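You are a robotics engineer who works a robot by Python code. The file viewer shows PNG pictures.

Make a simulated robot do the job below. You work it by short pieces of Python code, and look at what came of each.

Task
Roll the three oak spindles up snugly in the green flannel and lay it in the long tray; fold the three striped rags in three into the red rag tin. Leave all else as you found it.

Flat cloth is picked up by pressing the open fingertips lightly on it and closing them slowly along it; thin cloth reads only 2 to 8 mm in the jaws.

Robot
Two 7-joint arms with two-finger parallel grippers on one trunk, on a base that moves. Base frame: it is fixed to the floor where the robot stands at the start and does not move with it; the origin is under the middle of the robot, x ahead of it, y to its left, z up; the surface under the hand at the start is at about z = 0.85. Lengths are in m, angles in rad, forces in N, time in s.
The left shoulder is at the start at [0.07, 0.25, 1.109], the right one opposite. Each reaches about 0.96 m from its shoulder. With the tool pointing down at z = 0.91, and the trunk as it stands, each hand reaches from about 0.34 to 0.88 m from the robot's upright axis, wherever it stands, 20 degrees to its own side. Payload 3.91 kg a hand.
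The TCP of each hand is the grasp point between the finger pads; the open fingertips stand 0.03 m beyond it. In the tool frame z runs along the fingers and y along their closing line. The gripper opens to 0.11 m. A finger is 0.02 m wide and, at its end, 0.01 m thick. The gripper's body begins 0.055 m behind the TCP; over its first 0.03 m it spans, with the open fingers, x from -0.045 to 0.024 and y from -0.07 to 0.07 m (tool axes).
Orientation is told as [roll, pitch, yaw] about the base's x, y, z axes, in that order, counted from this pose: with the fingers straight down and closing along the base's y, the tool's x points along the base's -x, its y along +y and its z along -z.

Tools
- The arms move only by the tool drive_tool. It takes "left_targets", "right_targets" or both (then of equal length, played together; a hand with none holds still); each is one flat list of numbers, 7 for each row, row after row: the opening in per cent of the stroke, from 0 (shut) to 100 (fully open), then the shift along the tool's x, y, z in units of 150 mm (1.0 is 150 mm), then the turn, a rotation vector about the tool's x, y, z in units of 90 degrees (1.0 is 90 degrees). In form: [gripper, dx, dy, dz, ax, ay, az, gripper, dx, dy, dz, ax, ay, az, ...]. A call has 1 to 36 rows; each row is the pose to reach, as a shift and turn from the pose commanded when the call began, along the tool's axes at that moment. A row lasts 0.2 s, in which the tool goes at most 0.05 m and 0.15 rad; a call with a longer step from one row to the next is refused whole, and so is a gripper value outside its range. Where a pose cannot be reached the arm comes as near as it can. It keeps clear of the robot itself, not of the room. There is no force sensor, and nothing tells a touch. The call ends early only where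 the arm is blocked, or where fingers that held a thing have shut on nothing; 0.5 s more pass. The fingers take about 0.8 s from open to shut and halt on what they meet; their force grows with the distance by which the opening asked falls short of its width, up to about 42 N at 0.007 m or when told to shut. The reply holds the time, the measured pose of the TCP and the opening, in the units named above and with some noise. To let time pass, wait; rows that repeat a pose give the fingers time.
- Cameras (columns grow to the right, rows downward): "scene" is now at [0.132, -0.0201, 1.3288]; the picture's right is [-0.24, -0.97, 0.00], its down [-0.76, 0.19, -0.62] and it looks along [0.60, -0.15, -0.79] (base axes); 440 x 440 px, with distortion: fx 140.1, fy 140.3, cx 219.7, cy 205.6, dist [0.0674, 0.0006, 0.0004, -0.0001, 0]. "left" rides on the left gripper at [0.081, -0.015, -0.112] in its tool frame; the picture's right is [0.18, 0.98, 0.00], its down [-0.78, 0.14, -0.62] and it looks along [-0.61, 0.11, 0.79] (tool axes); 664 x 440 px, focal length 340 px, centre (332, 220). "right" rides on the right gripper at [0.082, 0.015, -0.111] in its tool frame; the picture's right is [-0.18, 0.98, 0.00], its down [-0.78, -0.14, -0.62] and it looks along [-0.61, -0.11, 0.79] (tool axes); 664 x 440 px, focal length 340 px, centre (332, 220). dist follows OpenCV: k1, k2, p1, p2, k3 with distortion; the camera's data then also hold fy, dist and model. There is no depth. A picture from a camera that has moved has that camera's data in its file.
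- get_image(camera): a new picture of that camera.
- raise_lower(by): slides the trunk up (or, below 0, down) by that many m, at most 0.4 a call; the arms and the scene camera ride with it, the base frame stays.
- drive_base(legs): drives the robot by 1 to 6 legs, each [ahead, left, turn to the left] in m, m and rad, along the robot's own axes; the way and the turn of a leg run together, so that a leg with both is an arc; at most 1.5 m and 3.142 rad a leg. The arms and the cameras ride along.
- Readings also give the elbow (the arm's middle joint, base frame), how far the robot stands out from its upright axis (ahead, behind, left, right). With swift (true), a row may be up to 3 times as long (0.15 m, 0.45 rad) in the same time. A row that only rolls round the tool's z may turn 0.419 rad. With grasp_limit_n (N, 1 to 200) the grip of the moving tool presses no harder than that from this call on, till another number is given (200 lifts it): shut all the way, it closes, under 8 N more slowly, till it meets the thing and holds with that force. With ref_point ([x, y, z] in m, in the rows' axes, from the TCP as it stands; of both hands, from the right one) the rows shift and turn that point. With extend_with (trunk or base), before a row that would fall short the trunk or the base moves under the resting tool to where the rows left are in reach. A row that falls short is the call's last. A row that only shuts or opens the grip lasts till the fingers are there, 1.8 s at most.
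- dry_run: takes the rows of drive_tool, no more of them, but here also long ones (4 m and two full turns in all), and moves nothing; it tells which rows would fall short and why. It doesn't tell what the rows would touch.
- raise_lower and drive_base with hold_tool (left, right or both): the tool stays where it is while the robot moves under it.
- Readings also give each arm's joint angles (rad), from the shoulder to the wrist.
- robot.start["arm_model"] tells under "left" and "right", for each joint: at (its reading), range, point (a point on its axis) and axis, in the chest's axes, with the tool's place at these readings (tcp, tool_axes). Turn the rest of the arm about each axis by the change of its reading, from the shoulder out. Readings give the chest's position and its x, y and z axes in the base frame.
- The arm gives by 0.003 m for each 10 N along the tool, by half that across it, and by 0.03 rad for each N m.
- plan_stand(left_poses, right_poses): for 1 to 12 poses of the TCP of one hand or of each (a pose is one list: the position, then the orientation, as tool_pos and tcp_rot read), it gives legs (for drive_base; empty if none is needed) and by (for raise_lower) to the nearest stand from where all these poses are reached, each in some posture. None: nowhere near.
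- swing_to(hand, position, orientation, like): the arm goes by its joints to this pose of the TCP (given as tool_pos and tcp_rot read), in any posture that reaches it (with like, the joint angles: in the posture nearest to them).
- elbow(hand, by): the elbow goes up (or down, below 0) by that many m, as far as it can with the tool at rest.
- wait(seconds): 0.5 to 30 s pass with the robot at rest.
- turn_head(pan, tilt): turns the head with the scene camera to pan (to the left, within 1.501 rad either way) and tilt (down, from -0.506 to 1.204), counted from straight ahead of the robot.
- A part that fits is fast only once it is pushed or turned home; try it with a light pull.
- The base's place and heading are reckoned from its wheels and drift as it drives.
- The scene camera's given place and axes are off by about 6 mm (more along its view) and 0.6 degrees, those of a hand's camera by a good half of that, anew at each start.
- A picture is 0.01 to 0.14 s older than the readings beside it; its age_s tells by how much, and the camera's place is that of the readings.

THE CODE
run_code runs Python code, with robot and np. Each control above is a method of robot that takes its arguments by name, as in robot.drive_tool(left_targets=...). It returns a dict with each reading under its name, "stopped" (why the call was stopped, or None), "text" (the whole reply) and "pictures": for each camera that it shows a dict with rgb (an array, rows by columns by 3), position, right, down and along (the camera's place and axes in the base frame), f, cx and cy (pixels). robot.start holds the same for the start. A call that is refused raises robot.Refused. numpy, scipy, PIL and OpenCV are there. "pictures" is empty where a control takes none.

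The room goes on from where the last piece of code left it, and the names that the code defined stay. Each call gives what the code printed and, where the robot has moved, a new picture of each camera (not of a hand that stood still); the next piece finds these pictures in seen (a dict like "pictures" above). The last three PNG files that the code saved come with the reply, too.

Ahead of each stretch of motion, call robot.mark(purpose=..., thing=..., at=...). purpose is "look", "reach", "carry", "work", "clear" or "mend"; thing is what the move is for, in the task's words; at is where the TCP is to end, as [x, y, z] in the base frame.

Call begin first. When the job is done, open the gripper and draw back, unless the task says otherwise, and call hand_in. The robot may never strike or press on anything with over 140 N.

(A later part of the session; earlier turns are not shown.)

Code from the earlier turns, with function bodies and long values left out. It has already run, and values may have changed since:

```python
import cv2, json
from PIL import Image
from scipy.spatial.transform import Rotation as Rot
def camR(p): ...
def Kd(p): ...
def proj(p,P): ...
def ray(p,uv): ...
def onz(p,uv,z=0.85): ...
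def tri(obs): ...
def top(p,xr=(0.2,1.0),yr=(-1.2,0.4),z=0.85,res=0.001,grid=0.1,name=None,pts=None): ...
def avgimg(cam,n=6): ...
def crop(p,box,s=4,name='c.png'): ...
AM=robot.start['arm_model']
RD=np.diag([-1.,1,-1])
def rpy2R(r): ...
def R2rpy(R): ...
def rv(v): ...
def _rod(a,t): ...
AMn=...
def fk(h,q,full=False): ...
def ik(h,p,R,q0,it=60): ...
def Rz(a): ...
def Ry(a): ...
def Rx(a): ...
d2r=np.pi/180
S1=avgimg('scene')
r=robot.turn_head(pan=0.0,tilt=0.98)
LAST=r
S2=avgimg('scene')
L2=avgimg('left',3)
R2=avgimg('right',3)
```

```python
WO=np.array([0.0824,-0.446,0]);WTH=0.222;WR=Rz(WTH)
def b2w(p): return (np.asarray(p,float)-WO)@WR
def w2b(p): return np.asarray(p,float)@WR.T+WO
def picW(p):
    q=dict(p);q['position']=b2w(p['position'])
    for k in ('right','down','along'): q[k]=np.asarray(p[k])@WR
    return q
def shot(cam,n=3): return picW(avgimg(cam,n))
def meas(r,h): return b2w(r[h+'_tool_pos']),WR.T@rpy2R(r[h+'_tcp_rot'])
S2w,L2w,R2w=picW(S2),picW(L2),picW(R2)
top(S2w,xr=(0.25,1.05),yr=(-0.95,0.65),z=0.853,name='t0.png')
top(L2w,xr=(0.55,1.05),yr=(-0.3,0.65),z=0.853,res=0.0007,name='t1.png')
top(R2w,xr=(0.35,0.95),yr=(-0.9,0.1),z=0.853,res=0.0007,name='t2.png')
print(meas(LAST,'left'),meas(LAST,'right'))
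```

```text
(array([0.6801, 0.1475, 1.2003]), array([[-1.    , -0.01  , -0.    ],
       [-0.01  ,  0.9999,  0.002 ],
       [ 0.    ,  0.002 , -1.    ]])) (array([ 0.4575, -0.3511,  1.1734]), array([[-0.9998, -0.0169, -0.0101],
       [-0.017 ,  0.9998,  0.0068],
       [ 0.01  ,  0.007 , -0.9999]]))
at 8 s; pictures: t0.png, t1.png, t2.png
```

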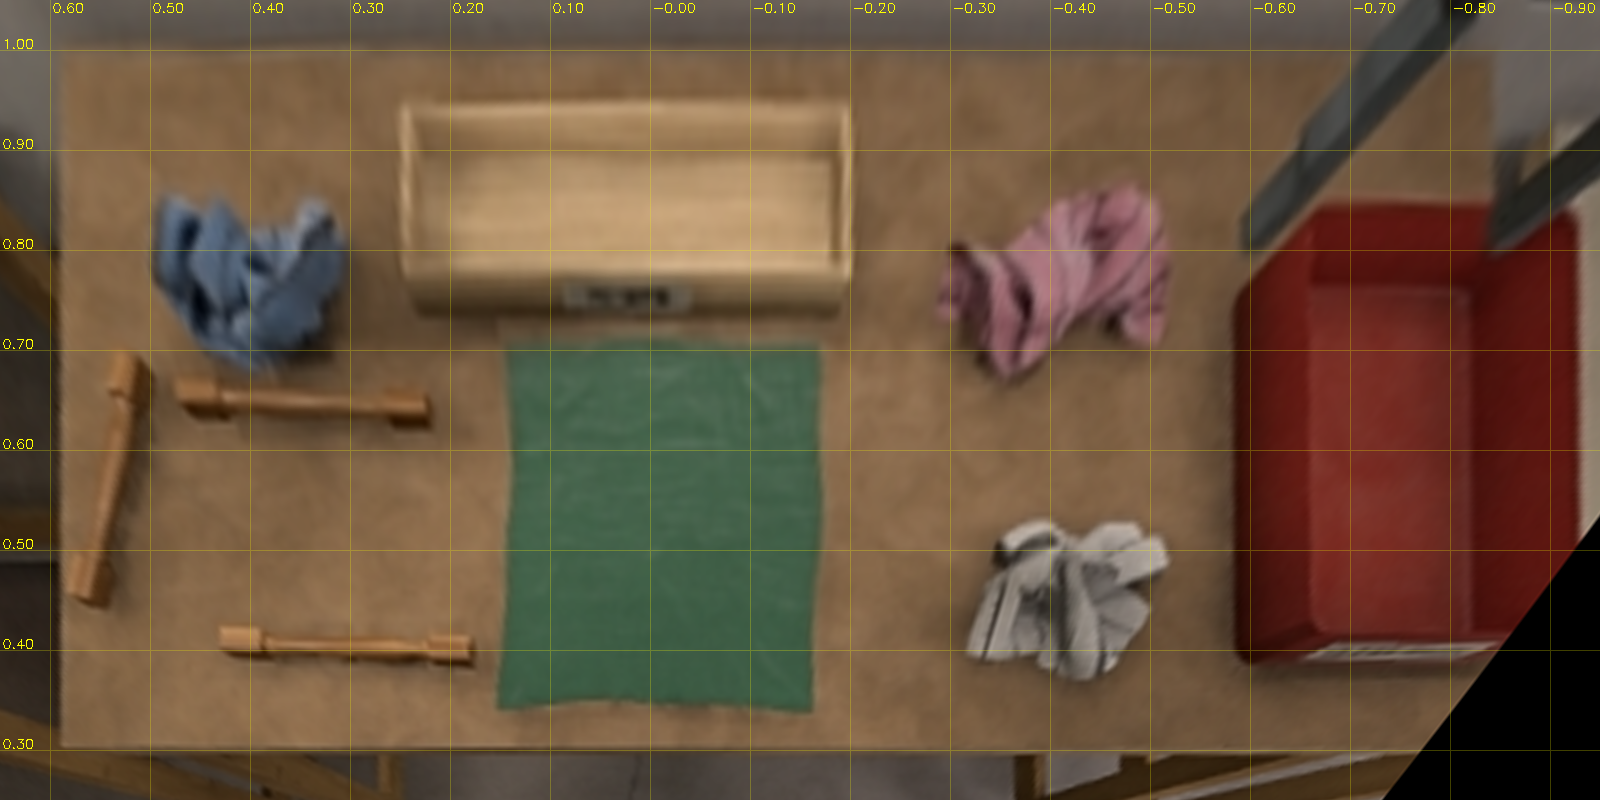

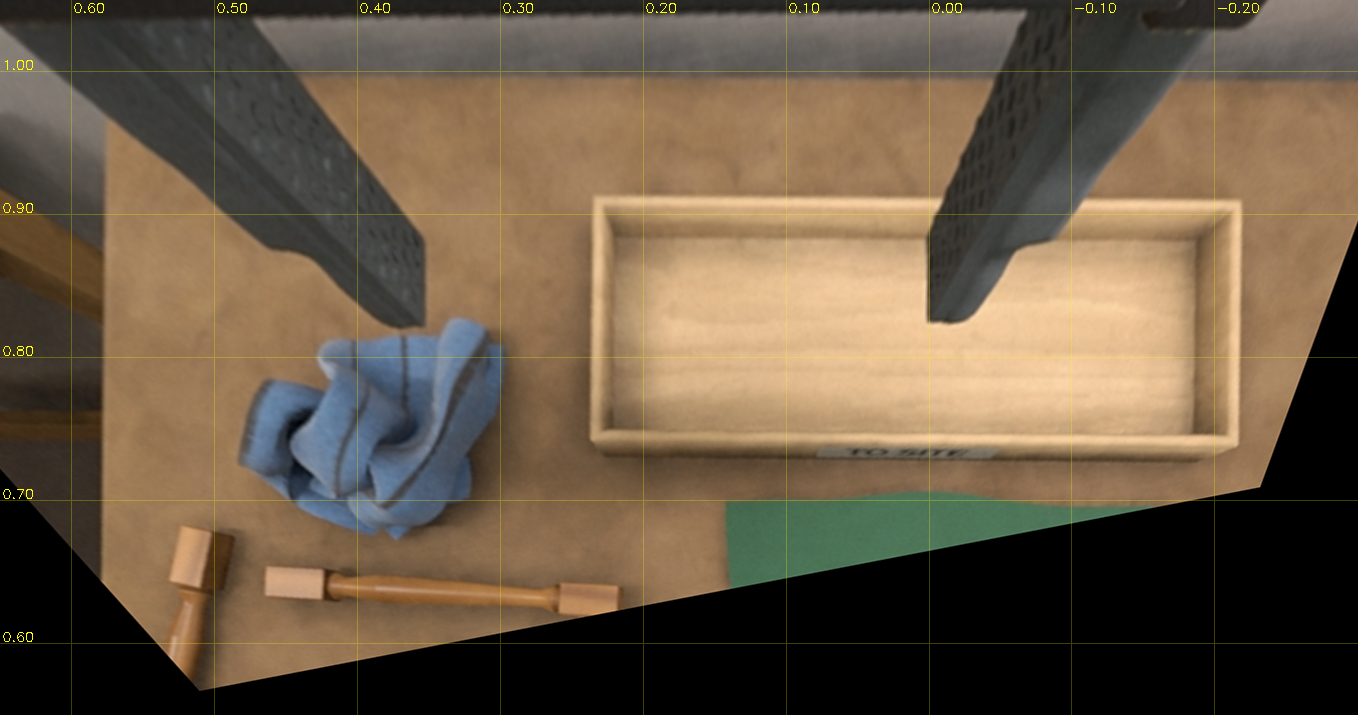

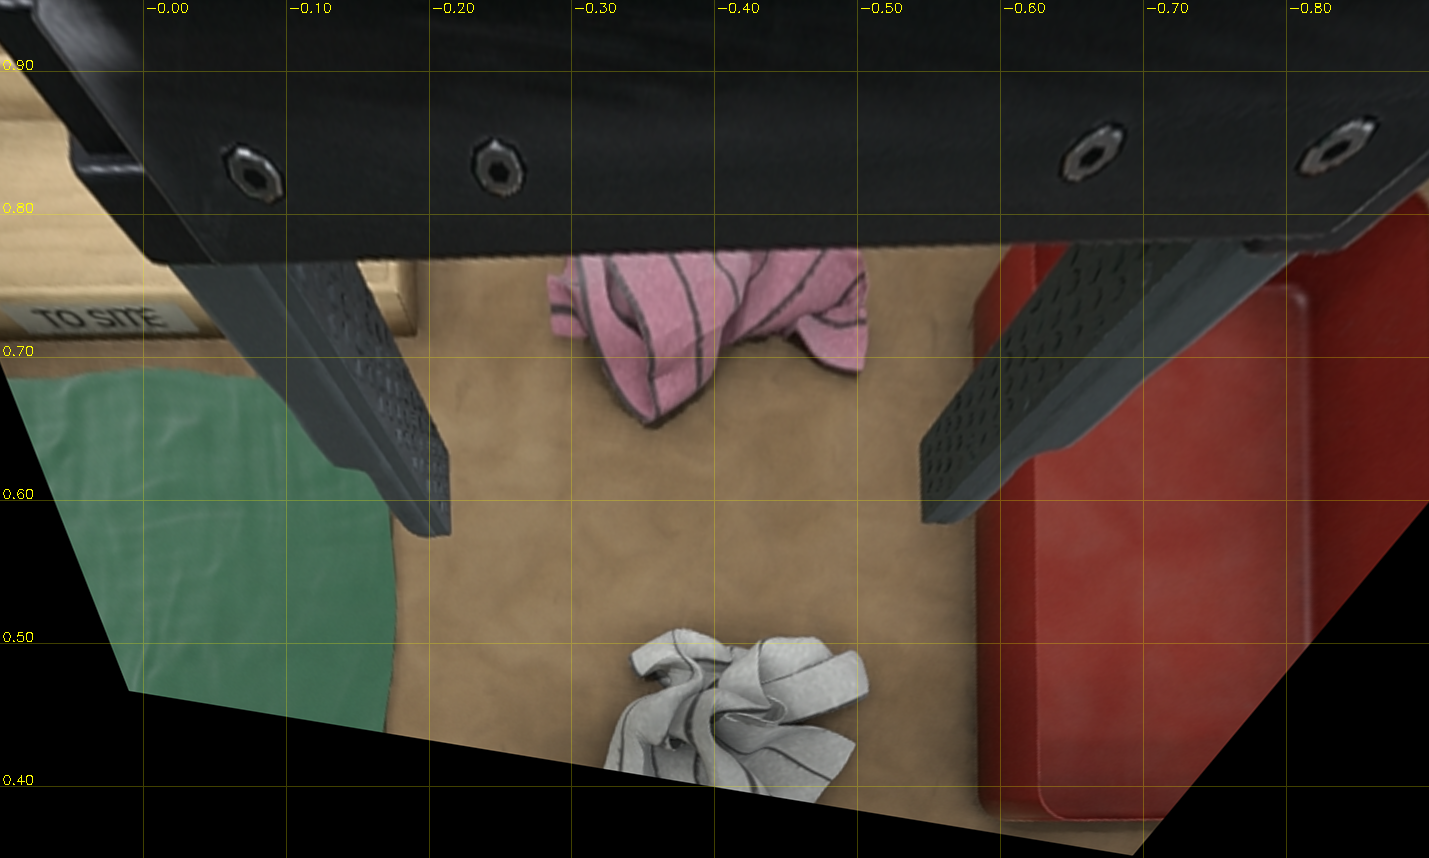

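```python
from scipy.interpolate import PchipInterpolator, CubicHermiteSpline
CMD={}
def sync(r,hands=('left','right'),grip=False):
    for h in hands:
        p,R=meas(r,h)
        g=r[h+'_gripper_width'] if (grip or h not in CMD) else CMD[h][2]
        CMD[h]=(p,R,g)
sync(LAST)
def O(yaw=0,ty=0,tx=0):
    # yaw about z (deg); ty: lean of the body toward +x; tx: lean of the body toward +y
    return Rx(-tx*d2r)@Ry(ty*d2r)@Rz(yaw*d2r)@RD
def smooth(t,Y):
    d=PchipInterpolator(t,Y,axis=0).derivative()(t) if len(t)>2 else np.zeros_like(Y)
    if len(t)==2: d[:]=0.6*(Y[1]-Y[0])/(t[1]-t[0])
    else:
        d[0]=0.6*(Y[1]-Y[0])/(t[1]-t[0]); d[-1]=0.4*(Y[-1]-Y[-2])/(t[-1]-t[-2])
    return CubicHermiteSpline(t,Y,d,axis=0)
def plan(paths,v=0.04,w=0.125,gs=0.025,dur=None):
    hs=list(paths);n=len(paths[hs[0]]);full={}
    for h in hs:
        cur=CMD[h];L=[cur]
        for wp in paths[h]:
            wp=tuple(wp)+(None,)*(3-len(wp))
            cur=(np.array(wp[0],float) if wp[0] is not None else cur[0],wp[1] if wp[1] is not None else cur[1],wp[2] if wp[2] is not None else cur[2]);L.append(cur)
        full[h]=L
    vv=np.broadcast_to(v,(n,));dt=[]
    for i in range(n):
        c=0.3
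        for h in hs:
            a,b=full[h][i],full[h][i+1]
            c=max(c,np.linalg.norm(a[0]-b[0])/vv[i],Rot.from_matrix(a[1].T@b[1]).magnitude()/w,abs(a[2]-b[2])/gs)
        if dur is not None and dur[i]: c=max(c,dur[i])
        dt.append(c)
    t=np.r_[0,np.cumsum(dt)];N=int(np.ceil(t[-1]-1e-6))
    while True:
        ts=np.linspace(0,t[-1],N+1);out={};ok=True
        for h in hs:
            L=full[h];P=smooth(t,np.array([a[0] for a in L]))(ts);G=np.clip(smooth(t,np.array([a[2] for a in L]))(ts),0,0.11)
            Rm=L[len(L)//2][1]
            V=smooth(t,np.array([Rot.from_matrix(Rm.T@a[1]).as_rotvec() for a in L]))(ts);Rs=[Rm@rv(x) for x in V]
            if np.linalg.norm(np.diff(P,axis=0),axis=1).max()>0.049 or max(Rot.from_matrix(Rs[i].T@Rs[i+1]).magnitude() for i in range(N))>0.147: ok=False
            out[h]=[(P[i],Rs[i],float(G[i])) for i in range(1,N+1)]
        if ok: return out
        N+=1
def rows(h,seq,base=None):
    p0,R0,_=base or CMD[h];o=[]
    for p,R,g in seq:
        o+= [float(np.clip(g/0.11*100,0,100))]+list(map(float,R0.T@(p-p0)/0.15))+list(map(float,Rot.from_matrix(R0.T@R).as_rotvec()/(np.pi/2)))
    return o
def rep(r,hs=('left','right')):
    for h in hs:
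        p,R=meas(r,h);c=CMD[h]
        print(h,'pos',p.round(4),'err mm',((p-c[0])*1000).round(1),'rot err',Rot.from_matrix(R@c[1].T).as_rotvec().round(3),'grip',r[h+'_gripper_width'],'q',np.round(r[h+'_joint angles'],2))
def play(seqs,free=(),quiet=False,**kw):
    global LAST
    hs=list(seqs);N=len(seqs[hs[0]]);k=int(np.ceil(N/36));b=np.linspace(0,N,k+1).round().astype(int)
    for i in range(k):
        a={h+'_targets':rows(h,seqs[h][b[i]:b[i+1]]) for h in hs}
        r=robot.drive_tool(**a,**kw);LAST=r
        for h in hs: CMD[h]=seqs[h][b[i+1]-1]
        if r['stopped']:
            print('STOPPED',r['stopped']);print(r['text']);rep(r,hs);sync(r,hs);raise RuntimeError('stopped')
    if not quiet: print('t',r['time'],'rows',N);rep(r,hs)
    if free: sync(r,free)
    return r
def go(left=None,right=None,v=0.04,w=0.125,gs=0.025,dur=None,free=(),quiet=False,**kw):
    paths={h:x for h,x in (('left',left),('right',right)) if x is not None}
    return play(plan(paths,v,w,gs,dur),free,quiet,**kw)
def dry(left=None,right=None,**k):
    paths={h:x for h,x in (('left',left),('right',right)) if x is not None}
    s=plan(paths,**k);N=len(list(s.values())[0]);idx=np.unique(np.linspace(0,N-1,min(N,36)).round().astype(int))
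    r=robot.dry_run(**{h+'_targets':rows(h,[s[h][i] for i in idx]) for h in s});print(N,'rows;',r['text'][:700]);return r
def mark(p,t,at): robot.mark(purpose=p,thing=t,at=[float(x) for x in w2b(at)])
print('B',onz(L2w,[(401,7),(586,61)],0.876),onz(S2w,[(133.3,181.5),(180.7,183.7)],0.876))
print('A',onz(S2w,[(122.5,222.5),(181,224.3)],0.876))
print('C',onz(S2w,[(125.3,176.3),(94.5,214.3)],0.876),onz(L2w,[(596,96)],0.876))
mark('reach','oak spindle',[0.632,0.328,0.95])
r=go(left=[([0.632,0.328,0.95],O(-93),0.036)],free=('left',))
L3=shot('left');top(L3,xr=(0.5,0.8),yr=(0.1,0.55),z=0.876,res=0.0004,grid=0.05,name='t0.png')
```

```text
B [[0.6284 0.2149 0.876 ]
 [0.6394 0.449  0.876 ]] [[0.6347 0.4517 0.876 ]
 [0.6259 0.21   0.876 ]]
A [[0.4014 0.4139 0.876 ]
 [0.3944 0.1697 0.876 ]]
C [[0.6699 0.5038 0.876 ]
 [0.4402 0.5427 0.876 ]] [[0.6739 0.4879 0.876 ]]
t 11.5 rows 14
left pos [0.6313 0.3295 0.9502] err mm [-0.7  1.5  0.2] rot err [-0.     0.     0.001] grip 0.036 q [ 1.59  0.87 -1.76  1.58  1.58 -1.39 -0.93]
at 12 s; pictures: scene, left, t0.png
```

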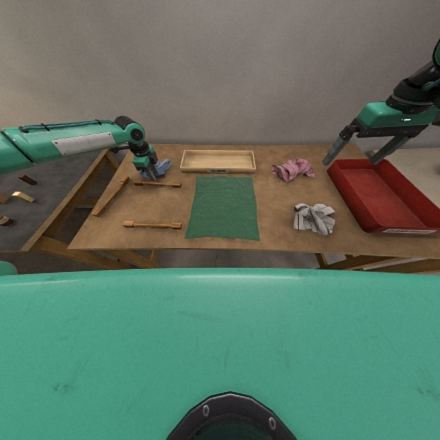

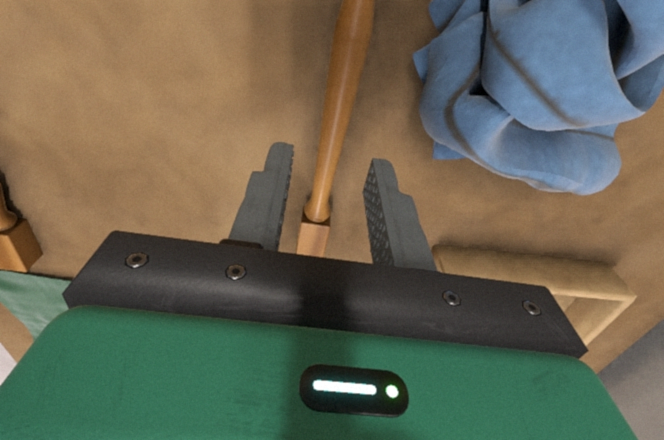

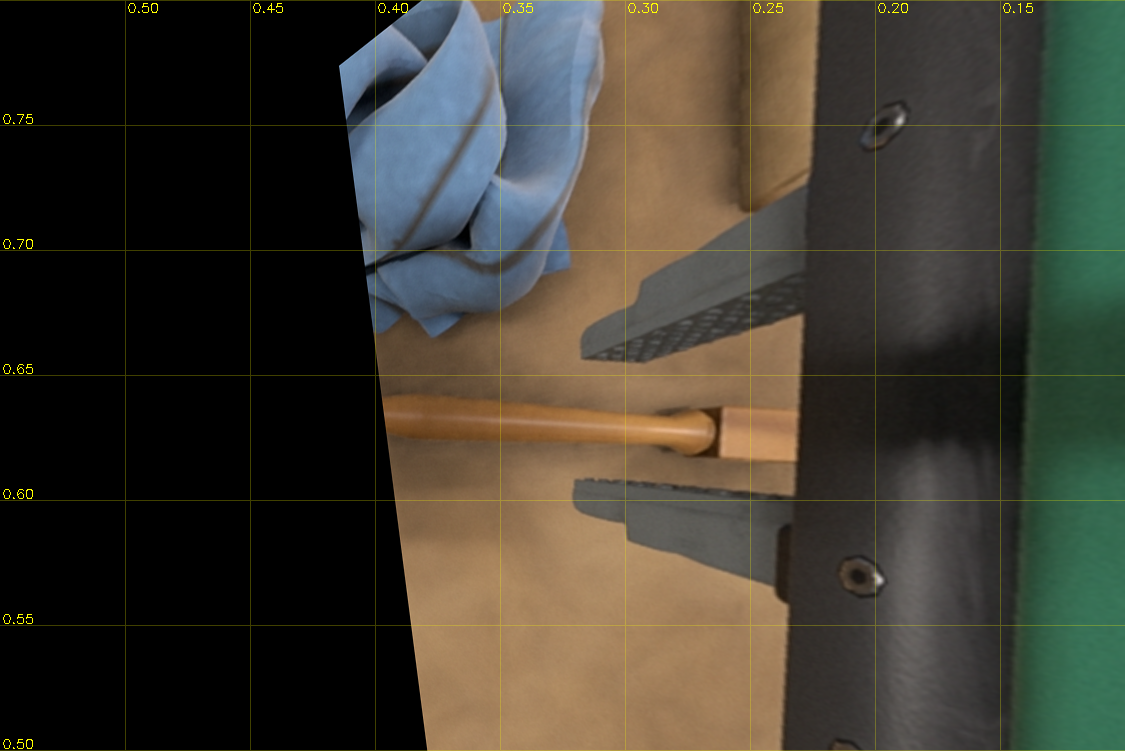

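```python
def toolpts(h,pts,r=None):
    p,R=meas(r or LAST,h);return p+np.asarray(pts)@R.T
tp=toolpts('left',[[0.01,-0.018,0.03],[-0.01,-0.018,0.03],[0.01,0.018,0.03],[-0.01,0.018,0.03],[0.01,0.028,0.03],[0.01,-0.028,0.03]])
print(proj(L3,tp))
crop(L3,(220,120,480,280),5,'a.png');crop(L2w,(380,0,640,160),5,'b.png')
```

```text
[[298.9227 148.1268]
 [294.0606 184.9327]
 [375.5704 160.7519]
 [365.3869 195.8105]
 [396.1881 164.1479]
 [276.9314 144.5045]]
at 12 s; pictures: a.png, b.png
```

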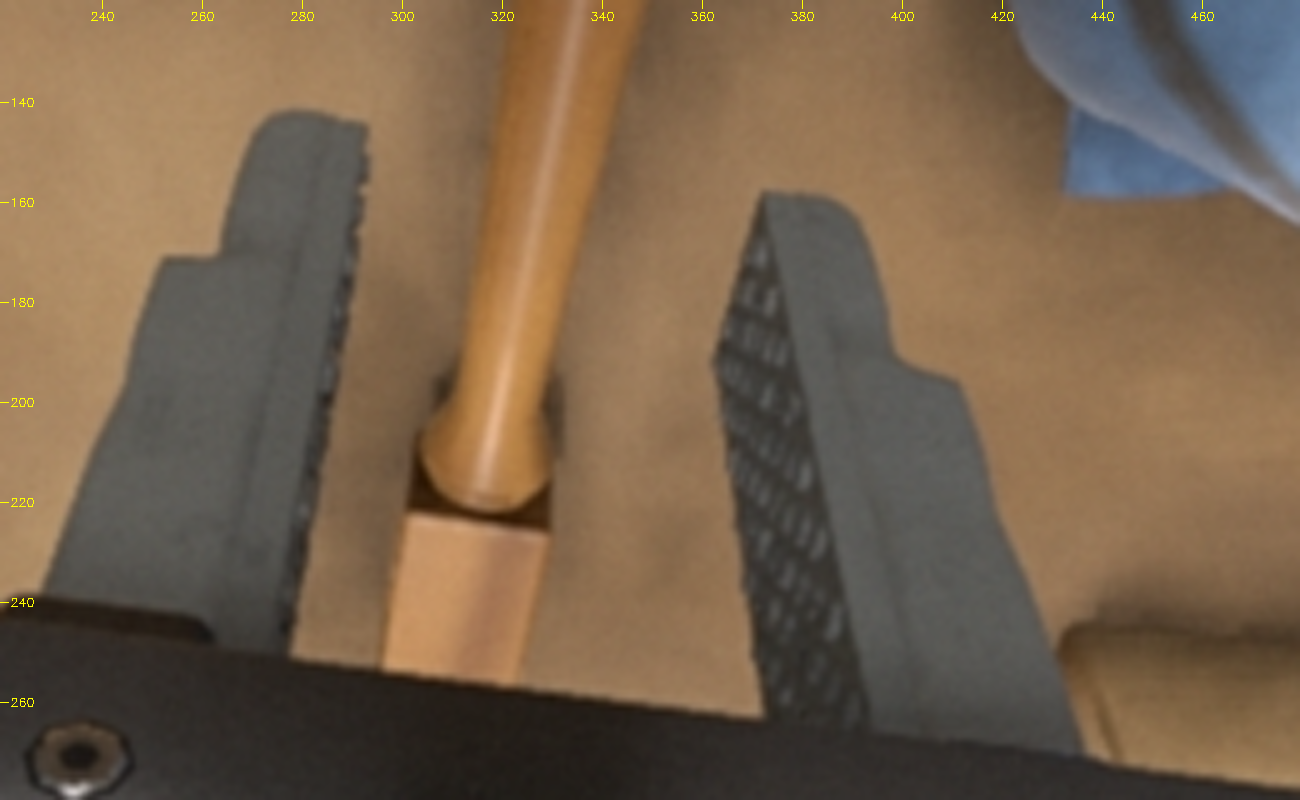

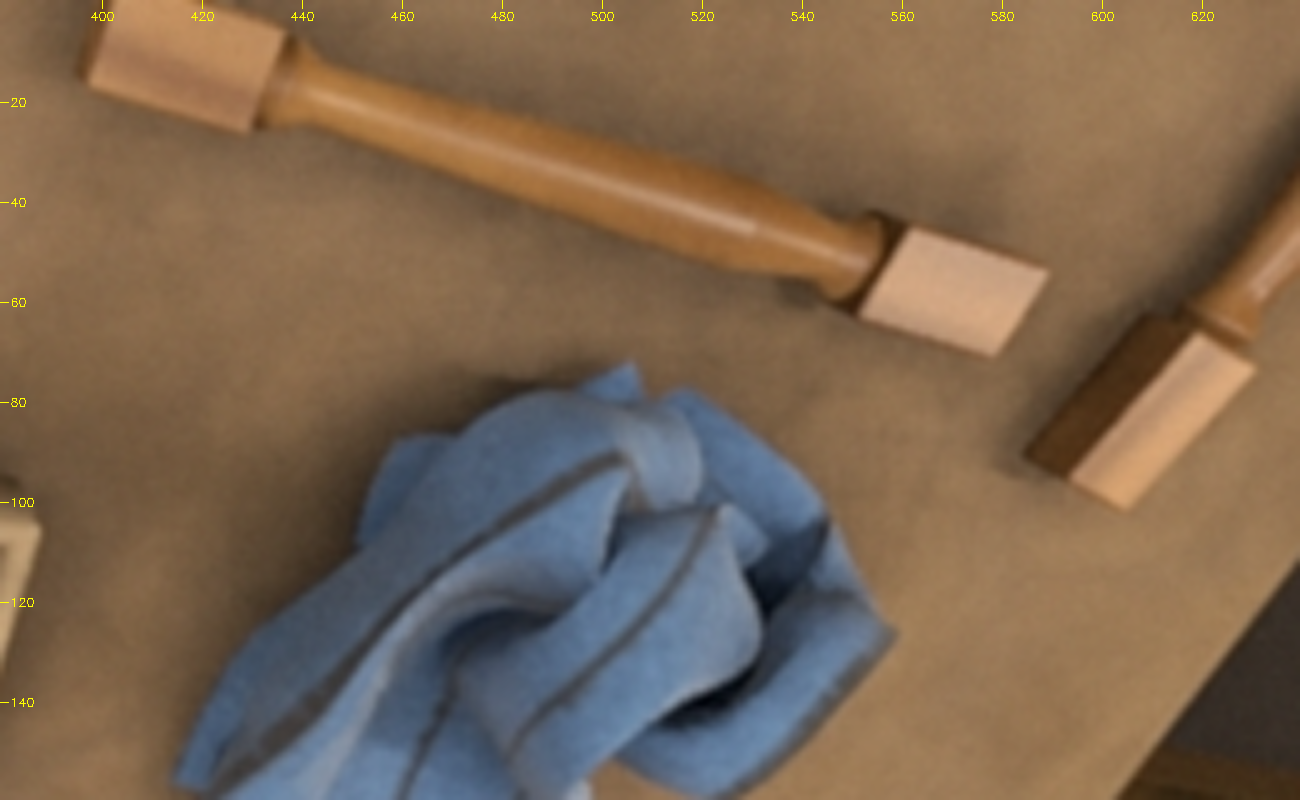

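```python
print(tri([(L3,(301.3,221.7)),(L2w,(437,5.5))]));print(tri([(L3,(329.7,225.7)),(L2w,(429.3,26))]))
print(tri([(L3,(432.7,158.3)),(L2w,(459,87.3))]))
print(tri([(L3,(412,55)),(L2w,(505.7,72.3))]))
CAL={'left':np.zeros(6),'right':np.zeros(6),'scene':np.zeros(6)}
def corr(p,c):
    q=dict(p);R=camR(p).T
    q['position']=p['position']+R@c[:3];R2=R@rv(c[3:])
    q['right'],q['down'],q['along']=R2[:,0],R2[:,1],R2[:,2];return q
def sift_match(pa,pb,z,xr,yr,res=0.001,win=40,step=25,srch=20,thr=0.6):
    A=top(pa,xr,yr,z,res,0);B=top(pb,xr,yr,z,res,0)
    def prep(I):
        f=I.astype(np.float32);g=np.log(f.sum(2)+10)
        r,gg,b=f[...,0],f[...,1],f[...,2]
        m=(r>70)&(r>gg*1.08)&(r<gg*1.42)&(gg>b*1.12)&(gg<b*1.6)
        return cv2.GaussianBlur(g,(0,0),1.5)-cv2.GaussianBlur(g,(0,0),10),cv2.erode(cv2.medianBlur(m.astype(np.uint8),7),np.ones((15,15)))
    a,ma=prep(A);b,mb=prep(B);out=[]
    for i in range(srch,a.shape[0]-win-srch,step):
        for j in range(srch,a.shape[1]-win-srch,step):
            if ma[i:i+win,j:j+win].min()==0 or mb[i:i+win,j:j+win].min()==0: continue
            c=cv2.matchTemplate(b[i-srch:i+win+srch,j-srch:j+win+srch],a[i:i+win,j:j+win],cv2.TM_CCOEFF_NORMED)
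            _,mx,_,(u,v)=cv2.minMaxLoc(c)
            if mx>thr and 0<u<2*srch and 0<v<2*srch:
                du=0.5*(c[v,u-1]-c[v,u+1])/(c[v,u-1]-2*mx+c[v,u+1]);dv=0.5*(c[v-1,u]-c[v+1,u])/(c[v-1,u]-2*mx+c[v+1,u])
                P=np.array([xr[1]-(i+win/2)*res,yr[1]-(j+win/2)*res,z]);Q=P-np.array([v+dv-srch,u+du-srch,0])*res
                out.append((proj(pa,P)[0],proj(pb,Q)[0],mx,P,Q-P))
    return out
m=sift_match(L3,L2w,0.853,(0.45,0.85),(0.15,0.5),win=30,step=12)
print(len(m));[print(x[3],(x[4]*1000).round(1),round(x[2],2)) for x in m[:20]]
```

```text
(array([0.6187, 0.2556, 0.8672]), [array([1.9, 0.3]), array([ 0.5, -1.4])])
(array([0.6396, 0.2544, 0.867 ]), [array([1.5, 0.2]), array([ 0.3, -1.1])])
(array([0.6983, 0.3169, 0.8652]), [array([1.2, 0.1]), array([ 0.1, -0.6])])
(array([0.6717, 0.3727, 0.8534]), [array([2.1, 0.1]), array([ 0.3, -1. ])])
17
[0.815 0.237 0.853] [-16.8 -15.3   0. ] 0.75
[0.815 0.225 0.853] [-14.1 -13.8   0. ] 0.82
[0.803 0.273 0.853] [-3.   3.3  0. ] 0.69
[0.803 0.249 0.853] [-16.9   7.8   0. ] 0.95
[0.803 0.237 0.853] [-16.9 -15.5   0. ] 0.77
[0.803 0.225 0.853] [-15.4 -13.9   0. ] 0.82
[0.791 0.273 0.853] [-3.9  5.2  0. ] 0.76
[0.791 0.249 0.853] [-3.   6.8  0. ] 0.97
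[0.791 0.237 0.853] [ -8.5 -15.6   0. ] 0.76
[0.791 0.225 0.853] [ -9.5 -14.3   0. ] 0.83
[0.779 0.249 0.853] [9.3 6.1 0. ] 0.98
[0.779 0.237 0.853] [6.6 8.2 0. ] 0.75
[0.779 0.225 0.853] [  1.7 -14.8   0. ] 0.86
[0.767 0.249 0.853] [16.   6.8  0. ] 0.95
[0.755 0.273 0.853] [ 7.  -5.2  0. ] 0.65
[0.743 0.273 0.853] [ 6.6 -7.2  0. ] 0.73
[0.743 0.261 0.853] [ 16.4 -18.8   0. ] 0.82
at 12 s; pictures: none, as the robot has not moved
```

```python
VIEWS=[L2w,L3]
mark('reach','oak spindle',[0.632,0.334,0.884])
go(left=[([0.632,0.334,0.884],O(-92.7),0.036)],v=0.025)
r=go(left=[(None,None,0.0)],gs=1,grasp_limit_n=25)
assert r['left_gripper_width']>0.008
L4=shot('left')
mark('carry','oak spindle onto the green flannel',[0.569,-0.013,0.887])
r=go(left=[([0.628,0.32,0.92],O(-92.5)),([0.575,0.04,0.925],O(-90)),([0.569,-0.013,0.905],O(-90)),([0.569,-0.013,0.887],O(-90))],v=[0.025,0.04,0.03,0.012])
L5=shot('left');S3=shot('scene',6)
Image.fromarray(L4['rgb']).save('a.png');top(S3,xr=(0.3,0.8),yr=(-0.3,0.65),z=0.87,res=0.0007,name='t0.png')
```

```text
t 12.6 rows 3
left pos [0.6316 0.3331 0.884 ] err mm [-0.4 -0.9  0. ] rot err [ 0.     0.    -0.004] grip 0.036 q [ 1.49  0.85 -1.8   1.53  1.52 -1.28 -0.94]
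t 13.5 rows 1
left pos [0.6317 0.3334 0.8839] err mm [-0.3 -0.6 -0.1] rot err [ 0.     0.004 -0.004] grip 0.0162 q [ 1.49  0.84 -1.8   1.53  1.53 -1.28 -0.94]
t 17.1 rows 13
left pos [ 0.568  -0.0134  0.8879] err mm [-1.  -0.4  0.9] rot err [-0.002 -0.002 -0.004] grip 0.0161 q [ 1.47  0.24 -1.77  1.56  1.47 -1.34 -0.25]
at 17 s; pictures: scene, left, a.png, t0.png
```

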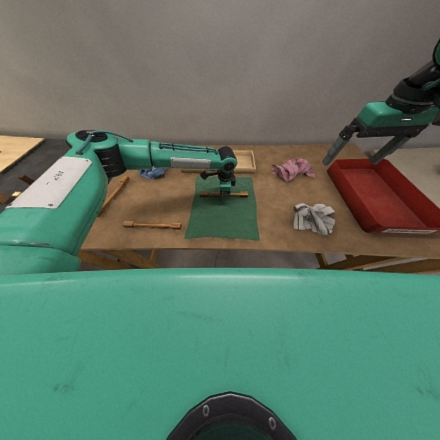

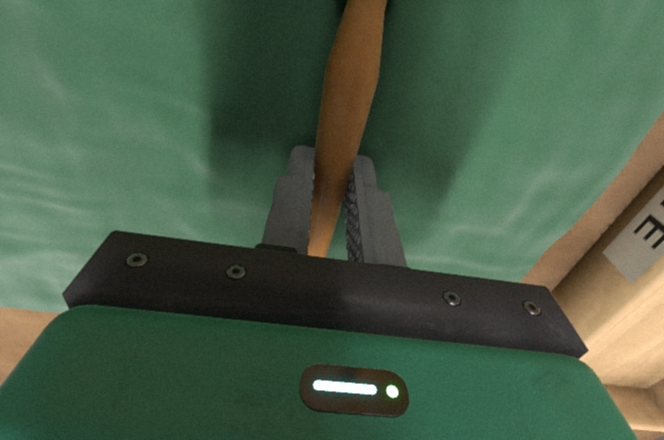

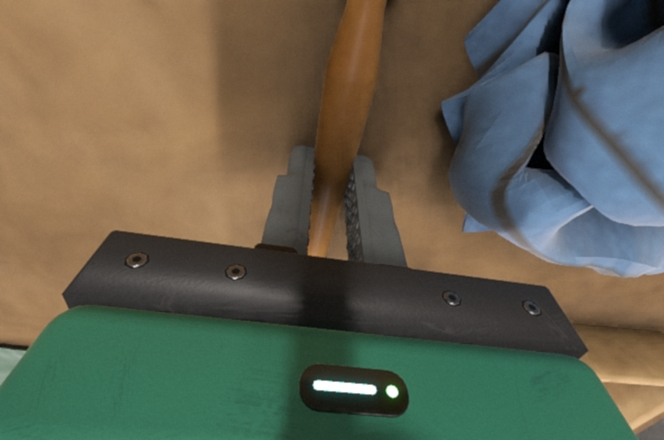

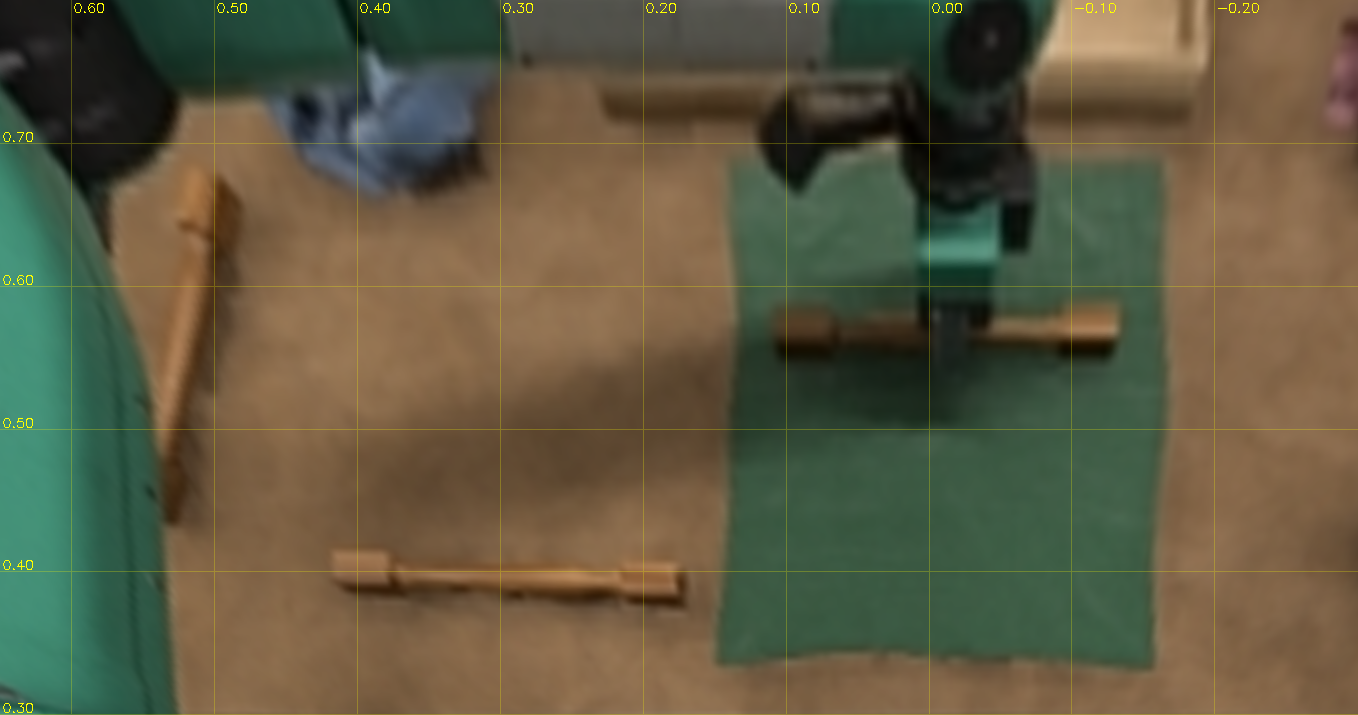

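```python
mark('clear','oak spindle',[0.569,-0.013,0.92])
go(left=[(None,None,0.034)],gs=1,quiet=True)
mark('reach','second oak spindle',[0.40,0.295,0.93])
r=go(left=[([0.569,-0.010,0.92],None),([0.54,0.05,0.95],None),([0.41,0.275,0.95],O(-92)),([0.40,0.295,0.93],O(-92))],free=('left',))
L6=shot('left');VIEWS.append(L6);S4=shot('scene',6)
top(L6,xr=(0.3,0.62),yr=(0.05,0.42),z=0.861,res=0.0004,grid=0.02,name='t0.png')
top(S4,xr=(0.3,0.8),yr=(-0.3,0.65),z=0.87,res=0.0007,name='t1.png')
```

```text
t 20.2 rows 10
left pos [0.3991 0.2957 0.9304] err mm [-0.9  0.7  0.4] rot err [-0.004 -0.001 -0.   ] grip 0.0342 q [ 1.57  1.19 -1.86  2.32  1.36 -1.36 -0.46]
at 20 s; pictures: scene, left, t0.png, t1.png
```

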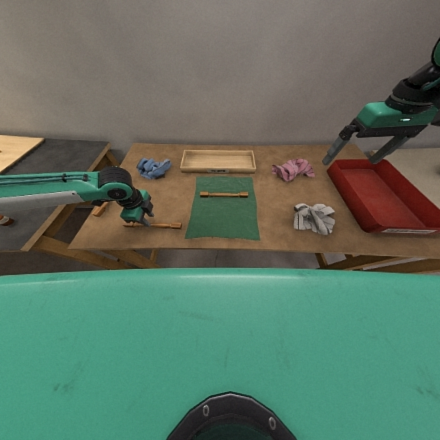

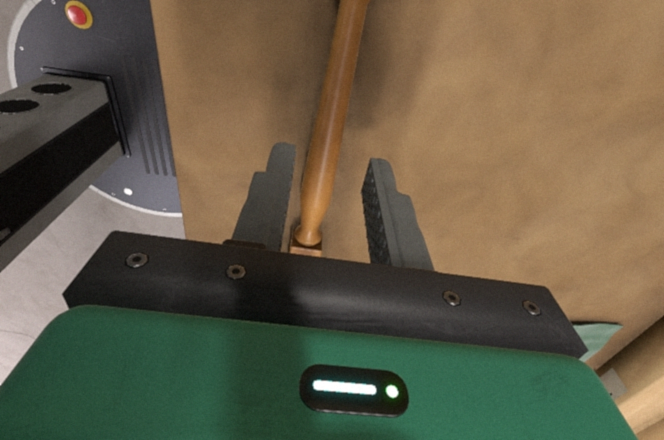

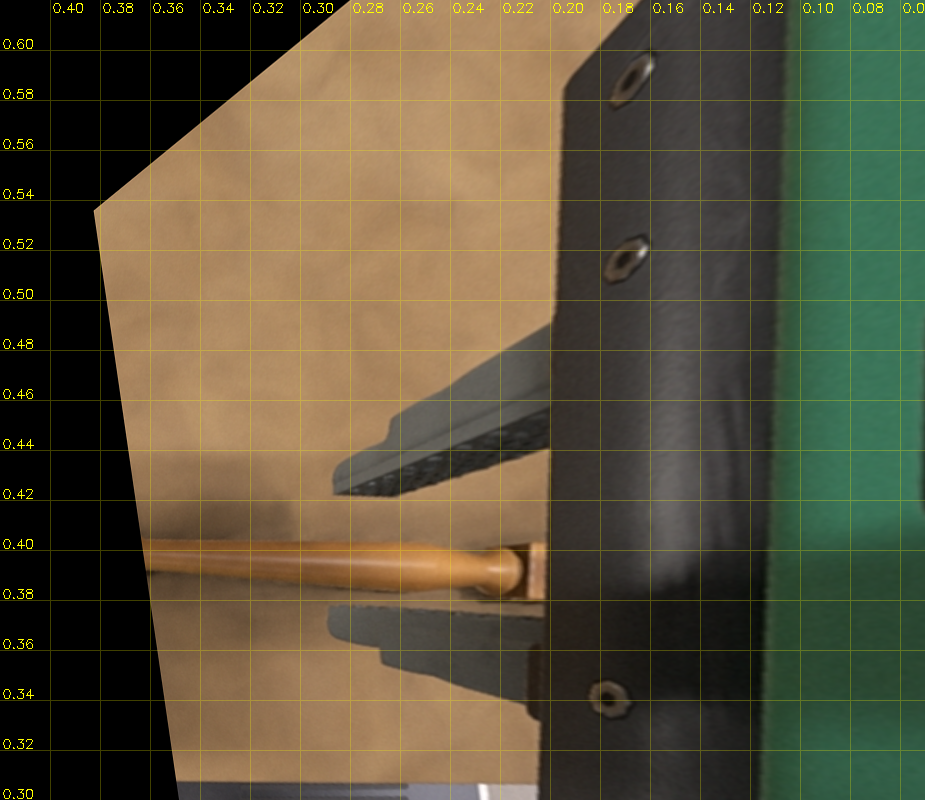

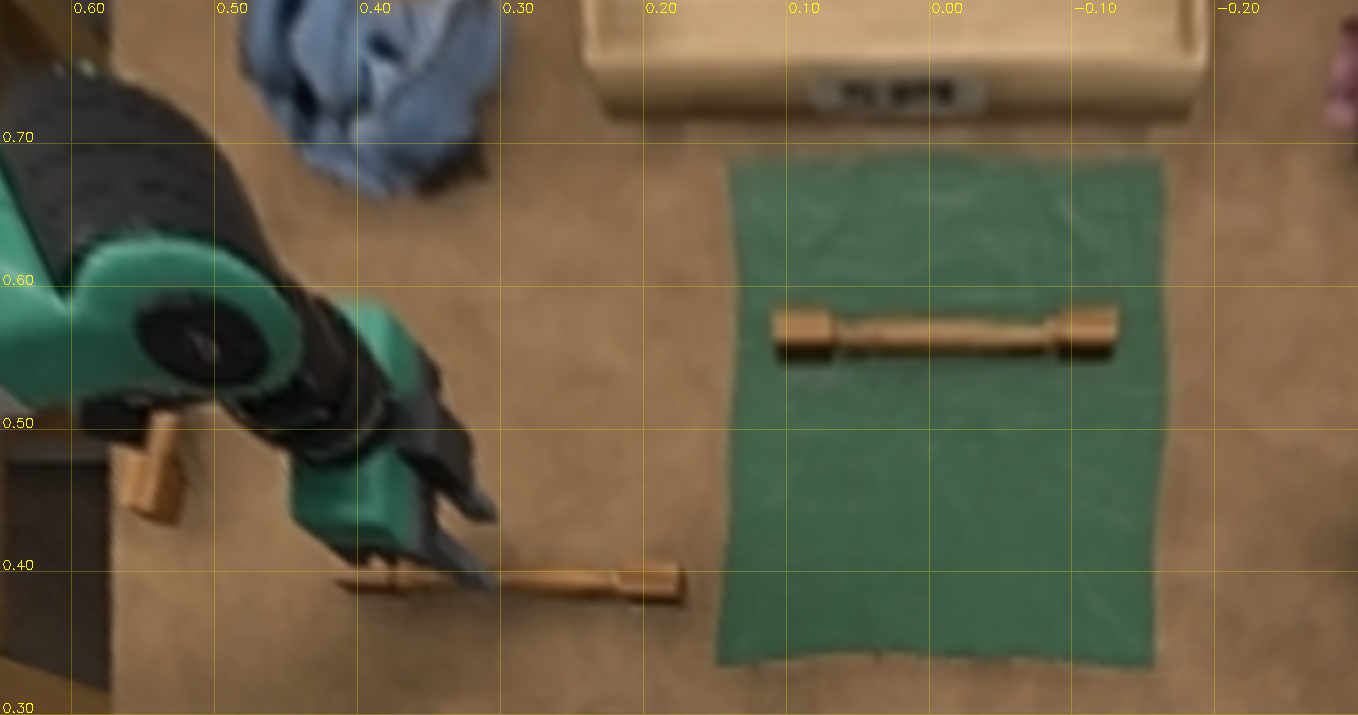

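```python
mark('reach','second oak spindle',[0.397,0.294,0.884])
go(left=[([0.397,0.294,0.884],O(-92.3),0.034)],v=0.025)
r=go(left=[(None,None,0.0)],gs=1)
assert r['left_gripper_width']>0.008
mark('carry','second oak spindle onto the green flannel',[0.5395,-0.013,0.887])
r=go(left=[([0.402,0.283,0.915],O(-92)),([0.52,0.03,0.925],O(-90)),([0.5395,-0.013,0.912],O(-90)),([0.5395,-0.013,0.887],O(-90))],v=[0.025,0.04,0.03,0.012])
L7=shot('left');S5=shot('scene',6)
top(S5,xr=(0.4,0.75),yr=(-0.25,0.25),z=0.872,res=0.0005,grid=0.05,name='t1.png')
```

```text
t 21.8 rows 2
left pos [0.3979 0.2934 0.884 ] err mm [ 0.9 -0.6 -0. ] rot err [-0.002  0.    -0.004] grip 0.0342 q [ 1.5   1.15 -1.93  2.28  1.26 -1.27 -0.44]
t 23.1 rows 1
left pos [0.3979 0.2931 0.8844] err mm [ 0.9 -0.9  0.4] rot err [ 0.     0.004 -0.004] grip 0.0167 q [ 1.5   1.15 -1.93  2.28  1.26 -1.28 -0.44]
t 26.8 rows 13
left pos [ 0.5397 -0.0139  0.8857] err mm [ 0.2 -0.9 -1.3] rot err [-0.     0.002  0.001] grip 0.0167 q [ 1.46  0.26 -1.78  1.64  1.45 -1.34 -0.17]
at 27 s; pictures: scene, left, t1.png
```

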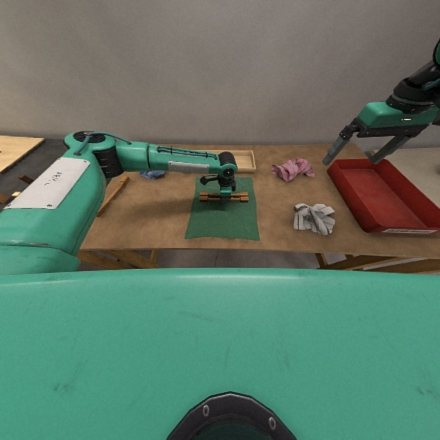

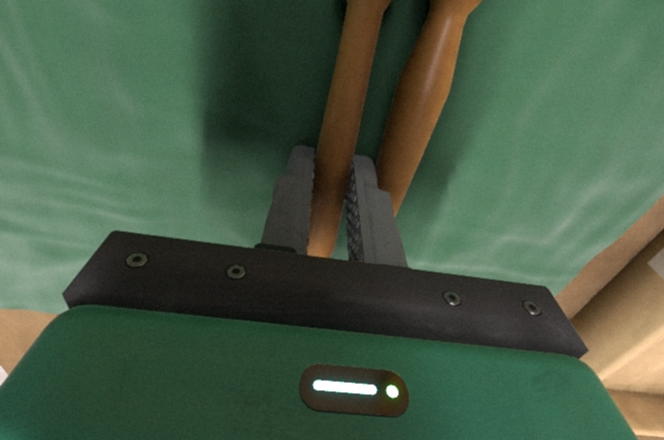

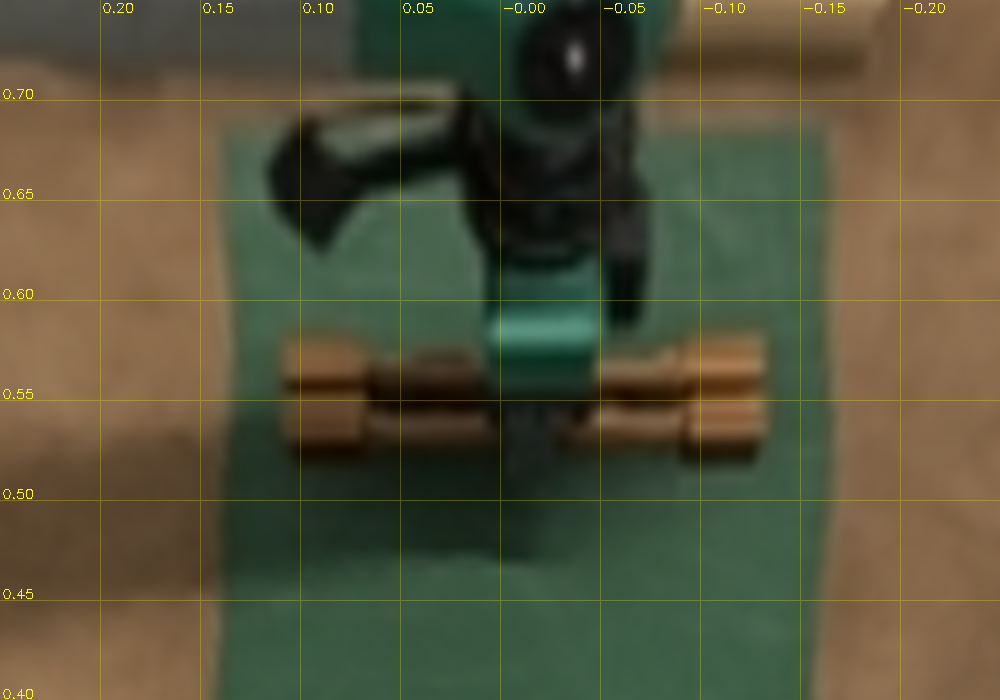

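```python
mark('clear','second oak spindle',[0.5385,-0.013,0.92])
go(left=[([0.5385,-0.013,0.887],None,0.022)],gs=1,dur=[2],quiet=True)
mark('reach','third oak spindle',[0.559,0.525,0.935])
r=go(left=[([0.5385,-0.013,0.915],None,0.022),([0.54,0.05,0.95],O(-85),0.03),([0.557,0.49,0.955],O(-12),0.04),([0.559,0.525,0.935],O(-9.7),0.04)],v=[0.02,0.04,0.04,0.03],free=('left',))
L8=shot('left');VIEWS.append(L8);S6=shot('scene',6)
top(L8,xr=(0.45,0.75),yr=(0.35,0.65),z=0.861,res=0.0004,grid=0.02,name='t0.png')
top(S6,xr=(0.4,0.75),yr=(-0.25,0.25),z=0.872,res=0.0005,grid=0.05,name='t1.png')
```

```text
t 31.9 rows 16
left pos [0.5593 0.5238 0.9353] err mm [ 0.3 -1.2  0.3] rot err [-0.002  0.003 -0.001] grip 0.0396 q [ 1.55  1.24 -1.76  1.59  1.56 -1.37  0.17]
at 32 s; pictures: scene, left, t0.png, t1.png
```

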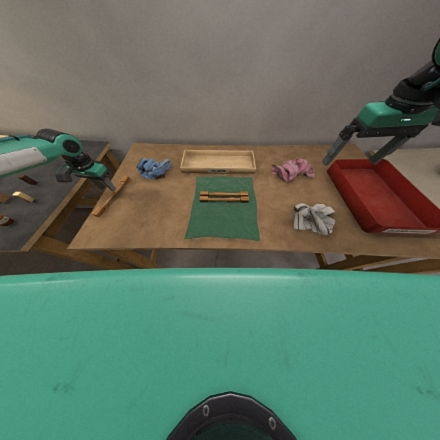

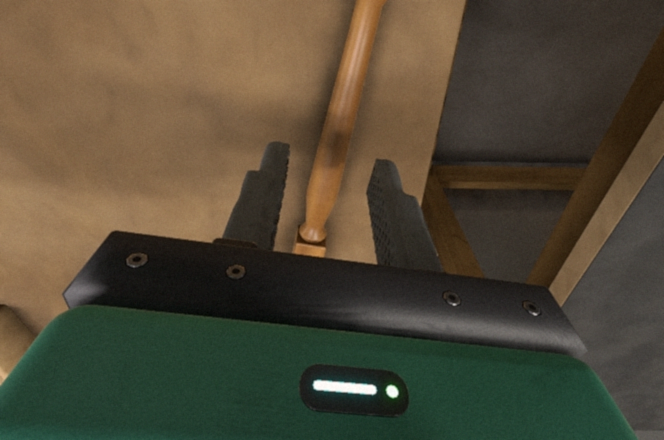

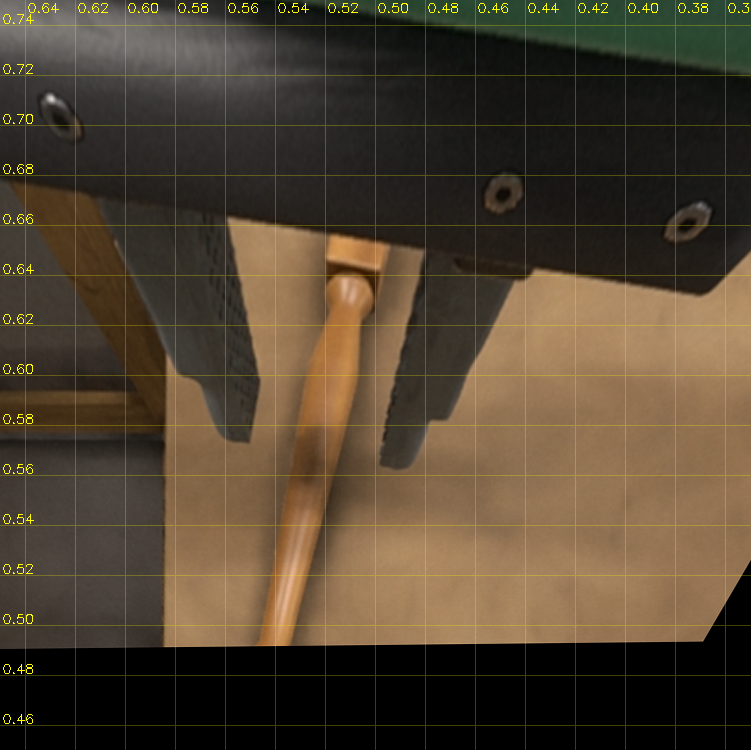

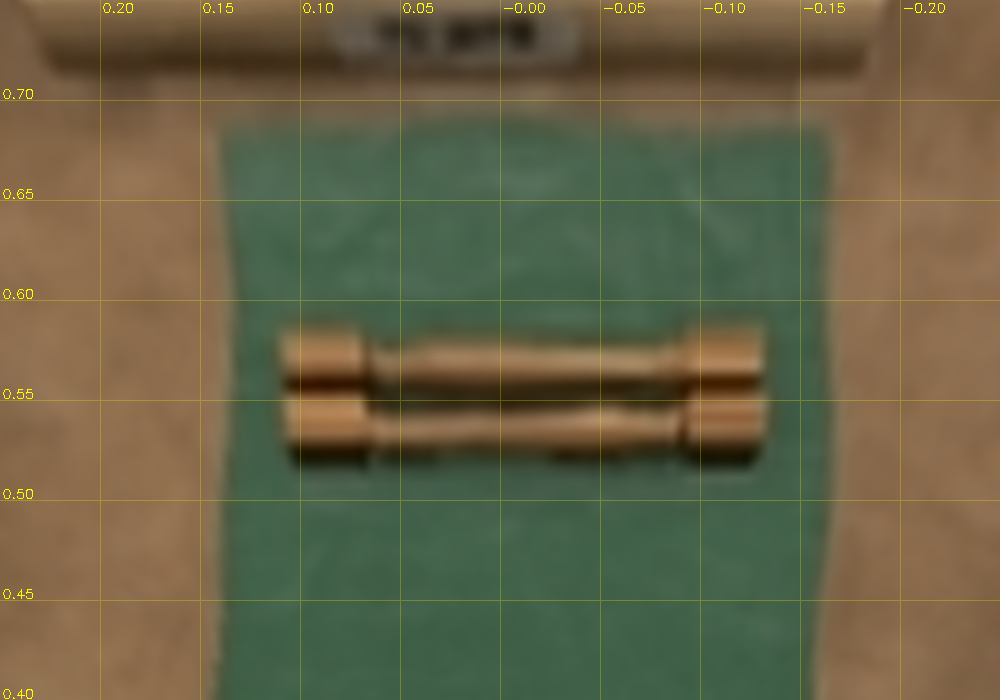

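```python
mark('reach','third oak spindle',[0.5605,0.527,0.884])
go(left=[([0.5605,0.527,0.884],O(-12.2),0.036)],v=0.025)
r=go(left=[(None,None,0.0)],gs=1)
assert r['left_gripper_width']>0.008
mark('carry','third oak spindle onto the green flannel',[0.5545,-0.013,0.908])
r=go(left=[([0.558,0.518,0.925],O(-13)),([0.54,0.38,0.965],O(-35)),([0.552,0.03,0.955],O(-88)),([0.5545,-0.013,0.932],O(-90)),([0.5545,-0.013,0.908],O(-90))],v=[0.025,0.04,0.04,0.03,0.012])
L9=shot('left');S7=shot('scene',6)
top(S7,xr=(0.4,0.75),yr=(-0.25,0.25),z=0.872,res=0.0005,grid=0.05,name='t1.png')
```

```text
t 33.0 rows 3
left pos [0.5607 0.5274 0.8836] err mm [ 0.2  0.4 -0.4] rot err [ 0.004 -0.004 -0.   ] grip 0.0365 q [ 1.46  1.22 -1.77  1.55  1.53 -1.26  0.12]
t 33.9 rows 1
left pos [0.5604 0.5272 0.8844] err mm [-0.1  0.2  0.4] rot err [ 0.003 -0.001 -0.   ] grip 0.0168 q [ 1.46  1.22 -1.77  1.55  1.53 -1.26  0.11]
STOPPED stopped in row 7 (left hand): the held thing left the tool; the commanded pose is now the measured one
time: 35.6
left_tool_pos: [0.5311, 0.0199, 0.9649]
left_tcp_rot: [0.01, 0.003, -0.457]
left_gripper_width: 0.0
left_joint angles: [1.58, 1.091, -1.721, 1.89, 1.517, -1.436, 0.108]
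left_elbow: [0.2072, 0.1959, 1.208]
right_tool_pos: [0.6057, -0.6867, 1.1742]
right_tcp_rot: [0.005, 0.011, 0.239]
right_gripper_width: 0.11
right_joint angles: [2.271, 1.216, -1.932, 2.084, -1.213, 1.719, -2.292]
right_elbow: [0.4169, -1.0019, 1.3048]
left joints allow a turn about the tool's z of: [2.967, -2.793]
trunk travel left (down, up): [-0.644, 0.296]
robot x, y, heading: [0.0824, -0.446, 0.236]
stands out: [0.6, 0.29, 0.67, 0.7]
chest position: [0.0866, -0.4463, 1.2091]
chest axes: [[0.9718, 0.2358, -0.0032], [-0.2358, 0.9718, 0.0002], [0.0031, 0.0006, 1.0]]
head pan, tilt: [0.0, 0.981]
stopped in row 7 (left hand): the held thing left the tool; the commanded pose is now the measured one
left pos [0.5403 0.3557 0.9649] err mm [-14.2 368.7  56.9] rot err [ 0.007 -0.008  0.892] grip 0.0 q [ 1.58  1.09 -1.72  1.89  1.52 -1.44  0.11]
Traceback (most recent call last):
  File "code16", line 7, in <module>
    r=go(left=[([0.558,0.518,0.925],O(-13)),([0.54,0.38,0.965],O(-35)),([0.552,0.03,0.955],O(-88)),([0.5545,-0.013,0.932],O(-90)),([0.5545,-0.013,0.908],O(-90))],v=[0.025,0.04,0.04,0.03,0.012])
  File "code9", line 69, in go
    return play(plan(paths,v,w,gs,dur),free,quiet,**kw)
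  File "code9", line 63, in play
    print('STOPPED',r['stopped']);print(r['text']);rep(r,hs);sync(r,hs);raise RuntimeError('stopped')
                                                                        ^^^^^^^^^^^^^^^^^^^^^^^^^^^^^
RuntimeError: stopped
at 36 s; pictures: scene, left
```

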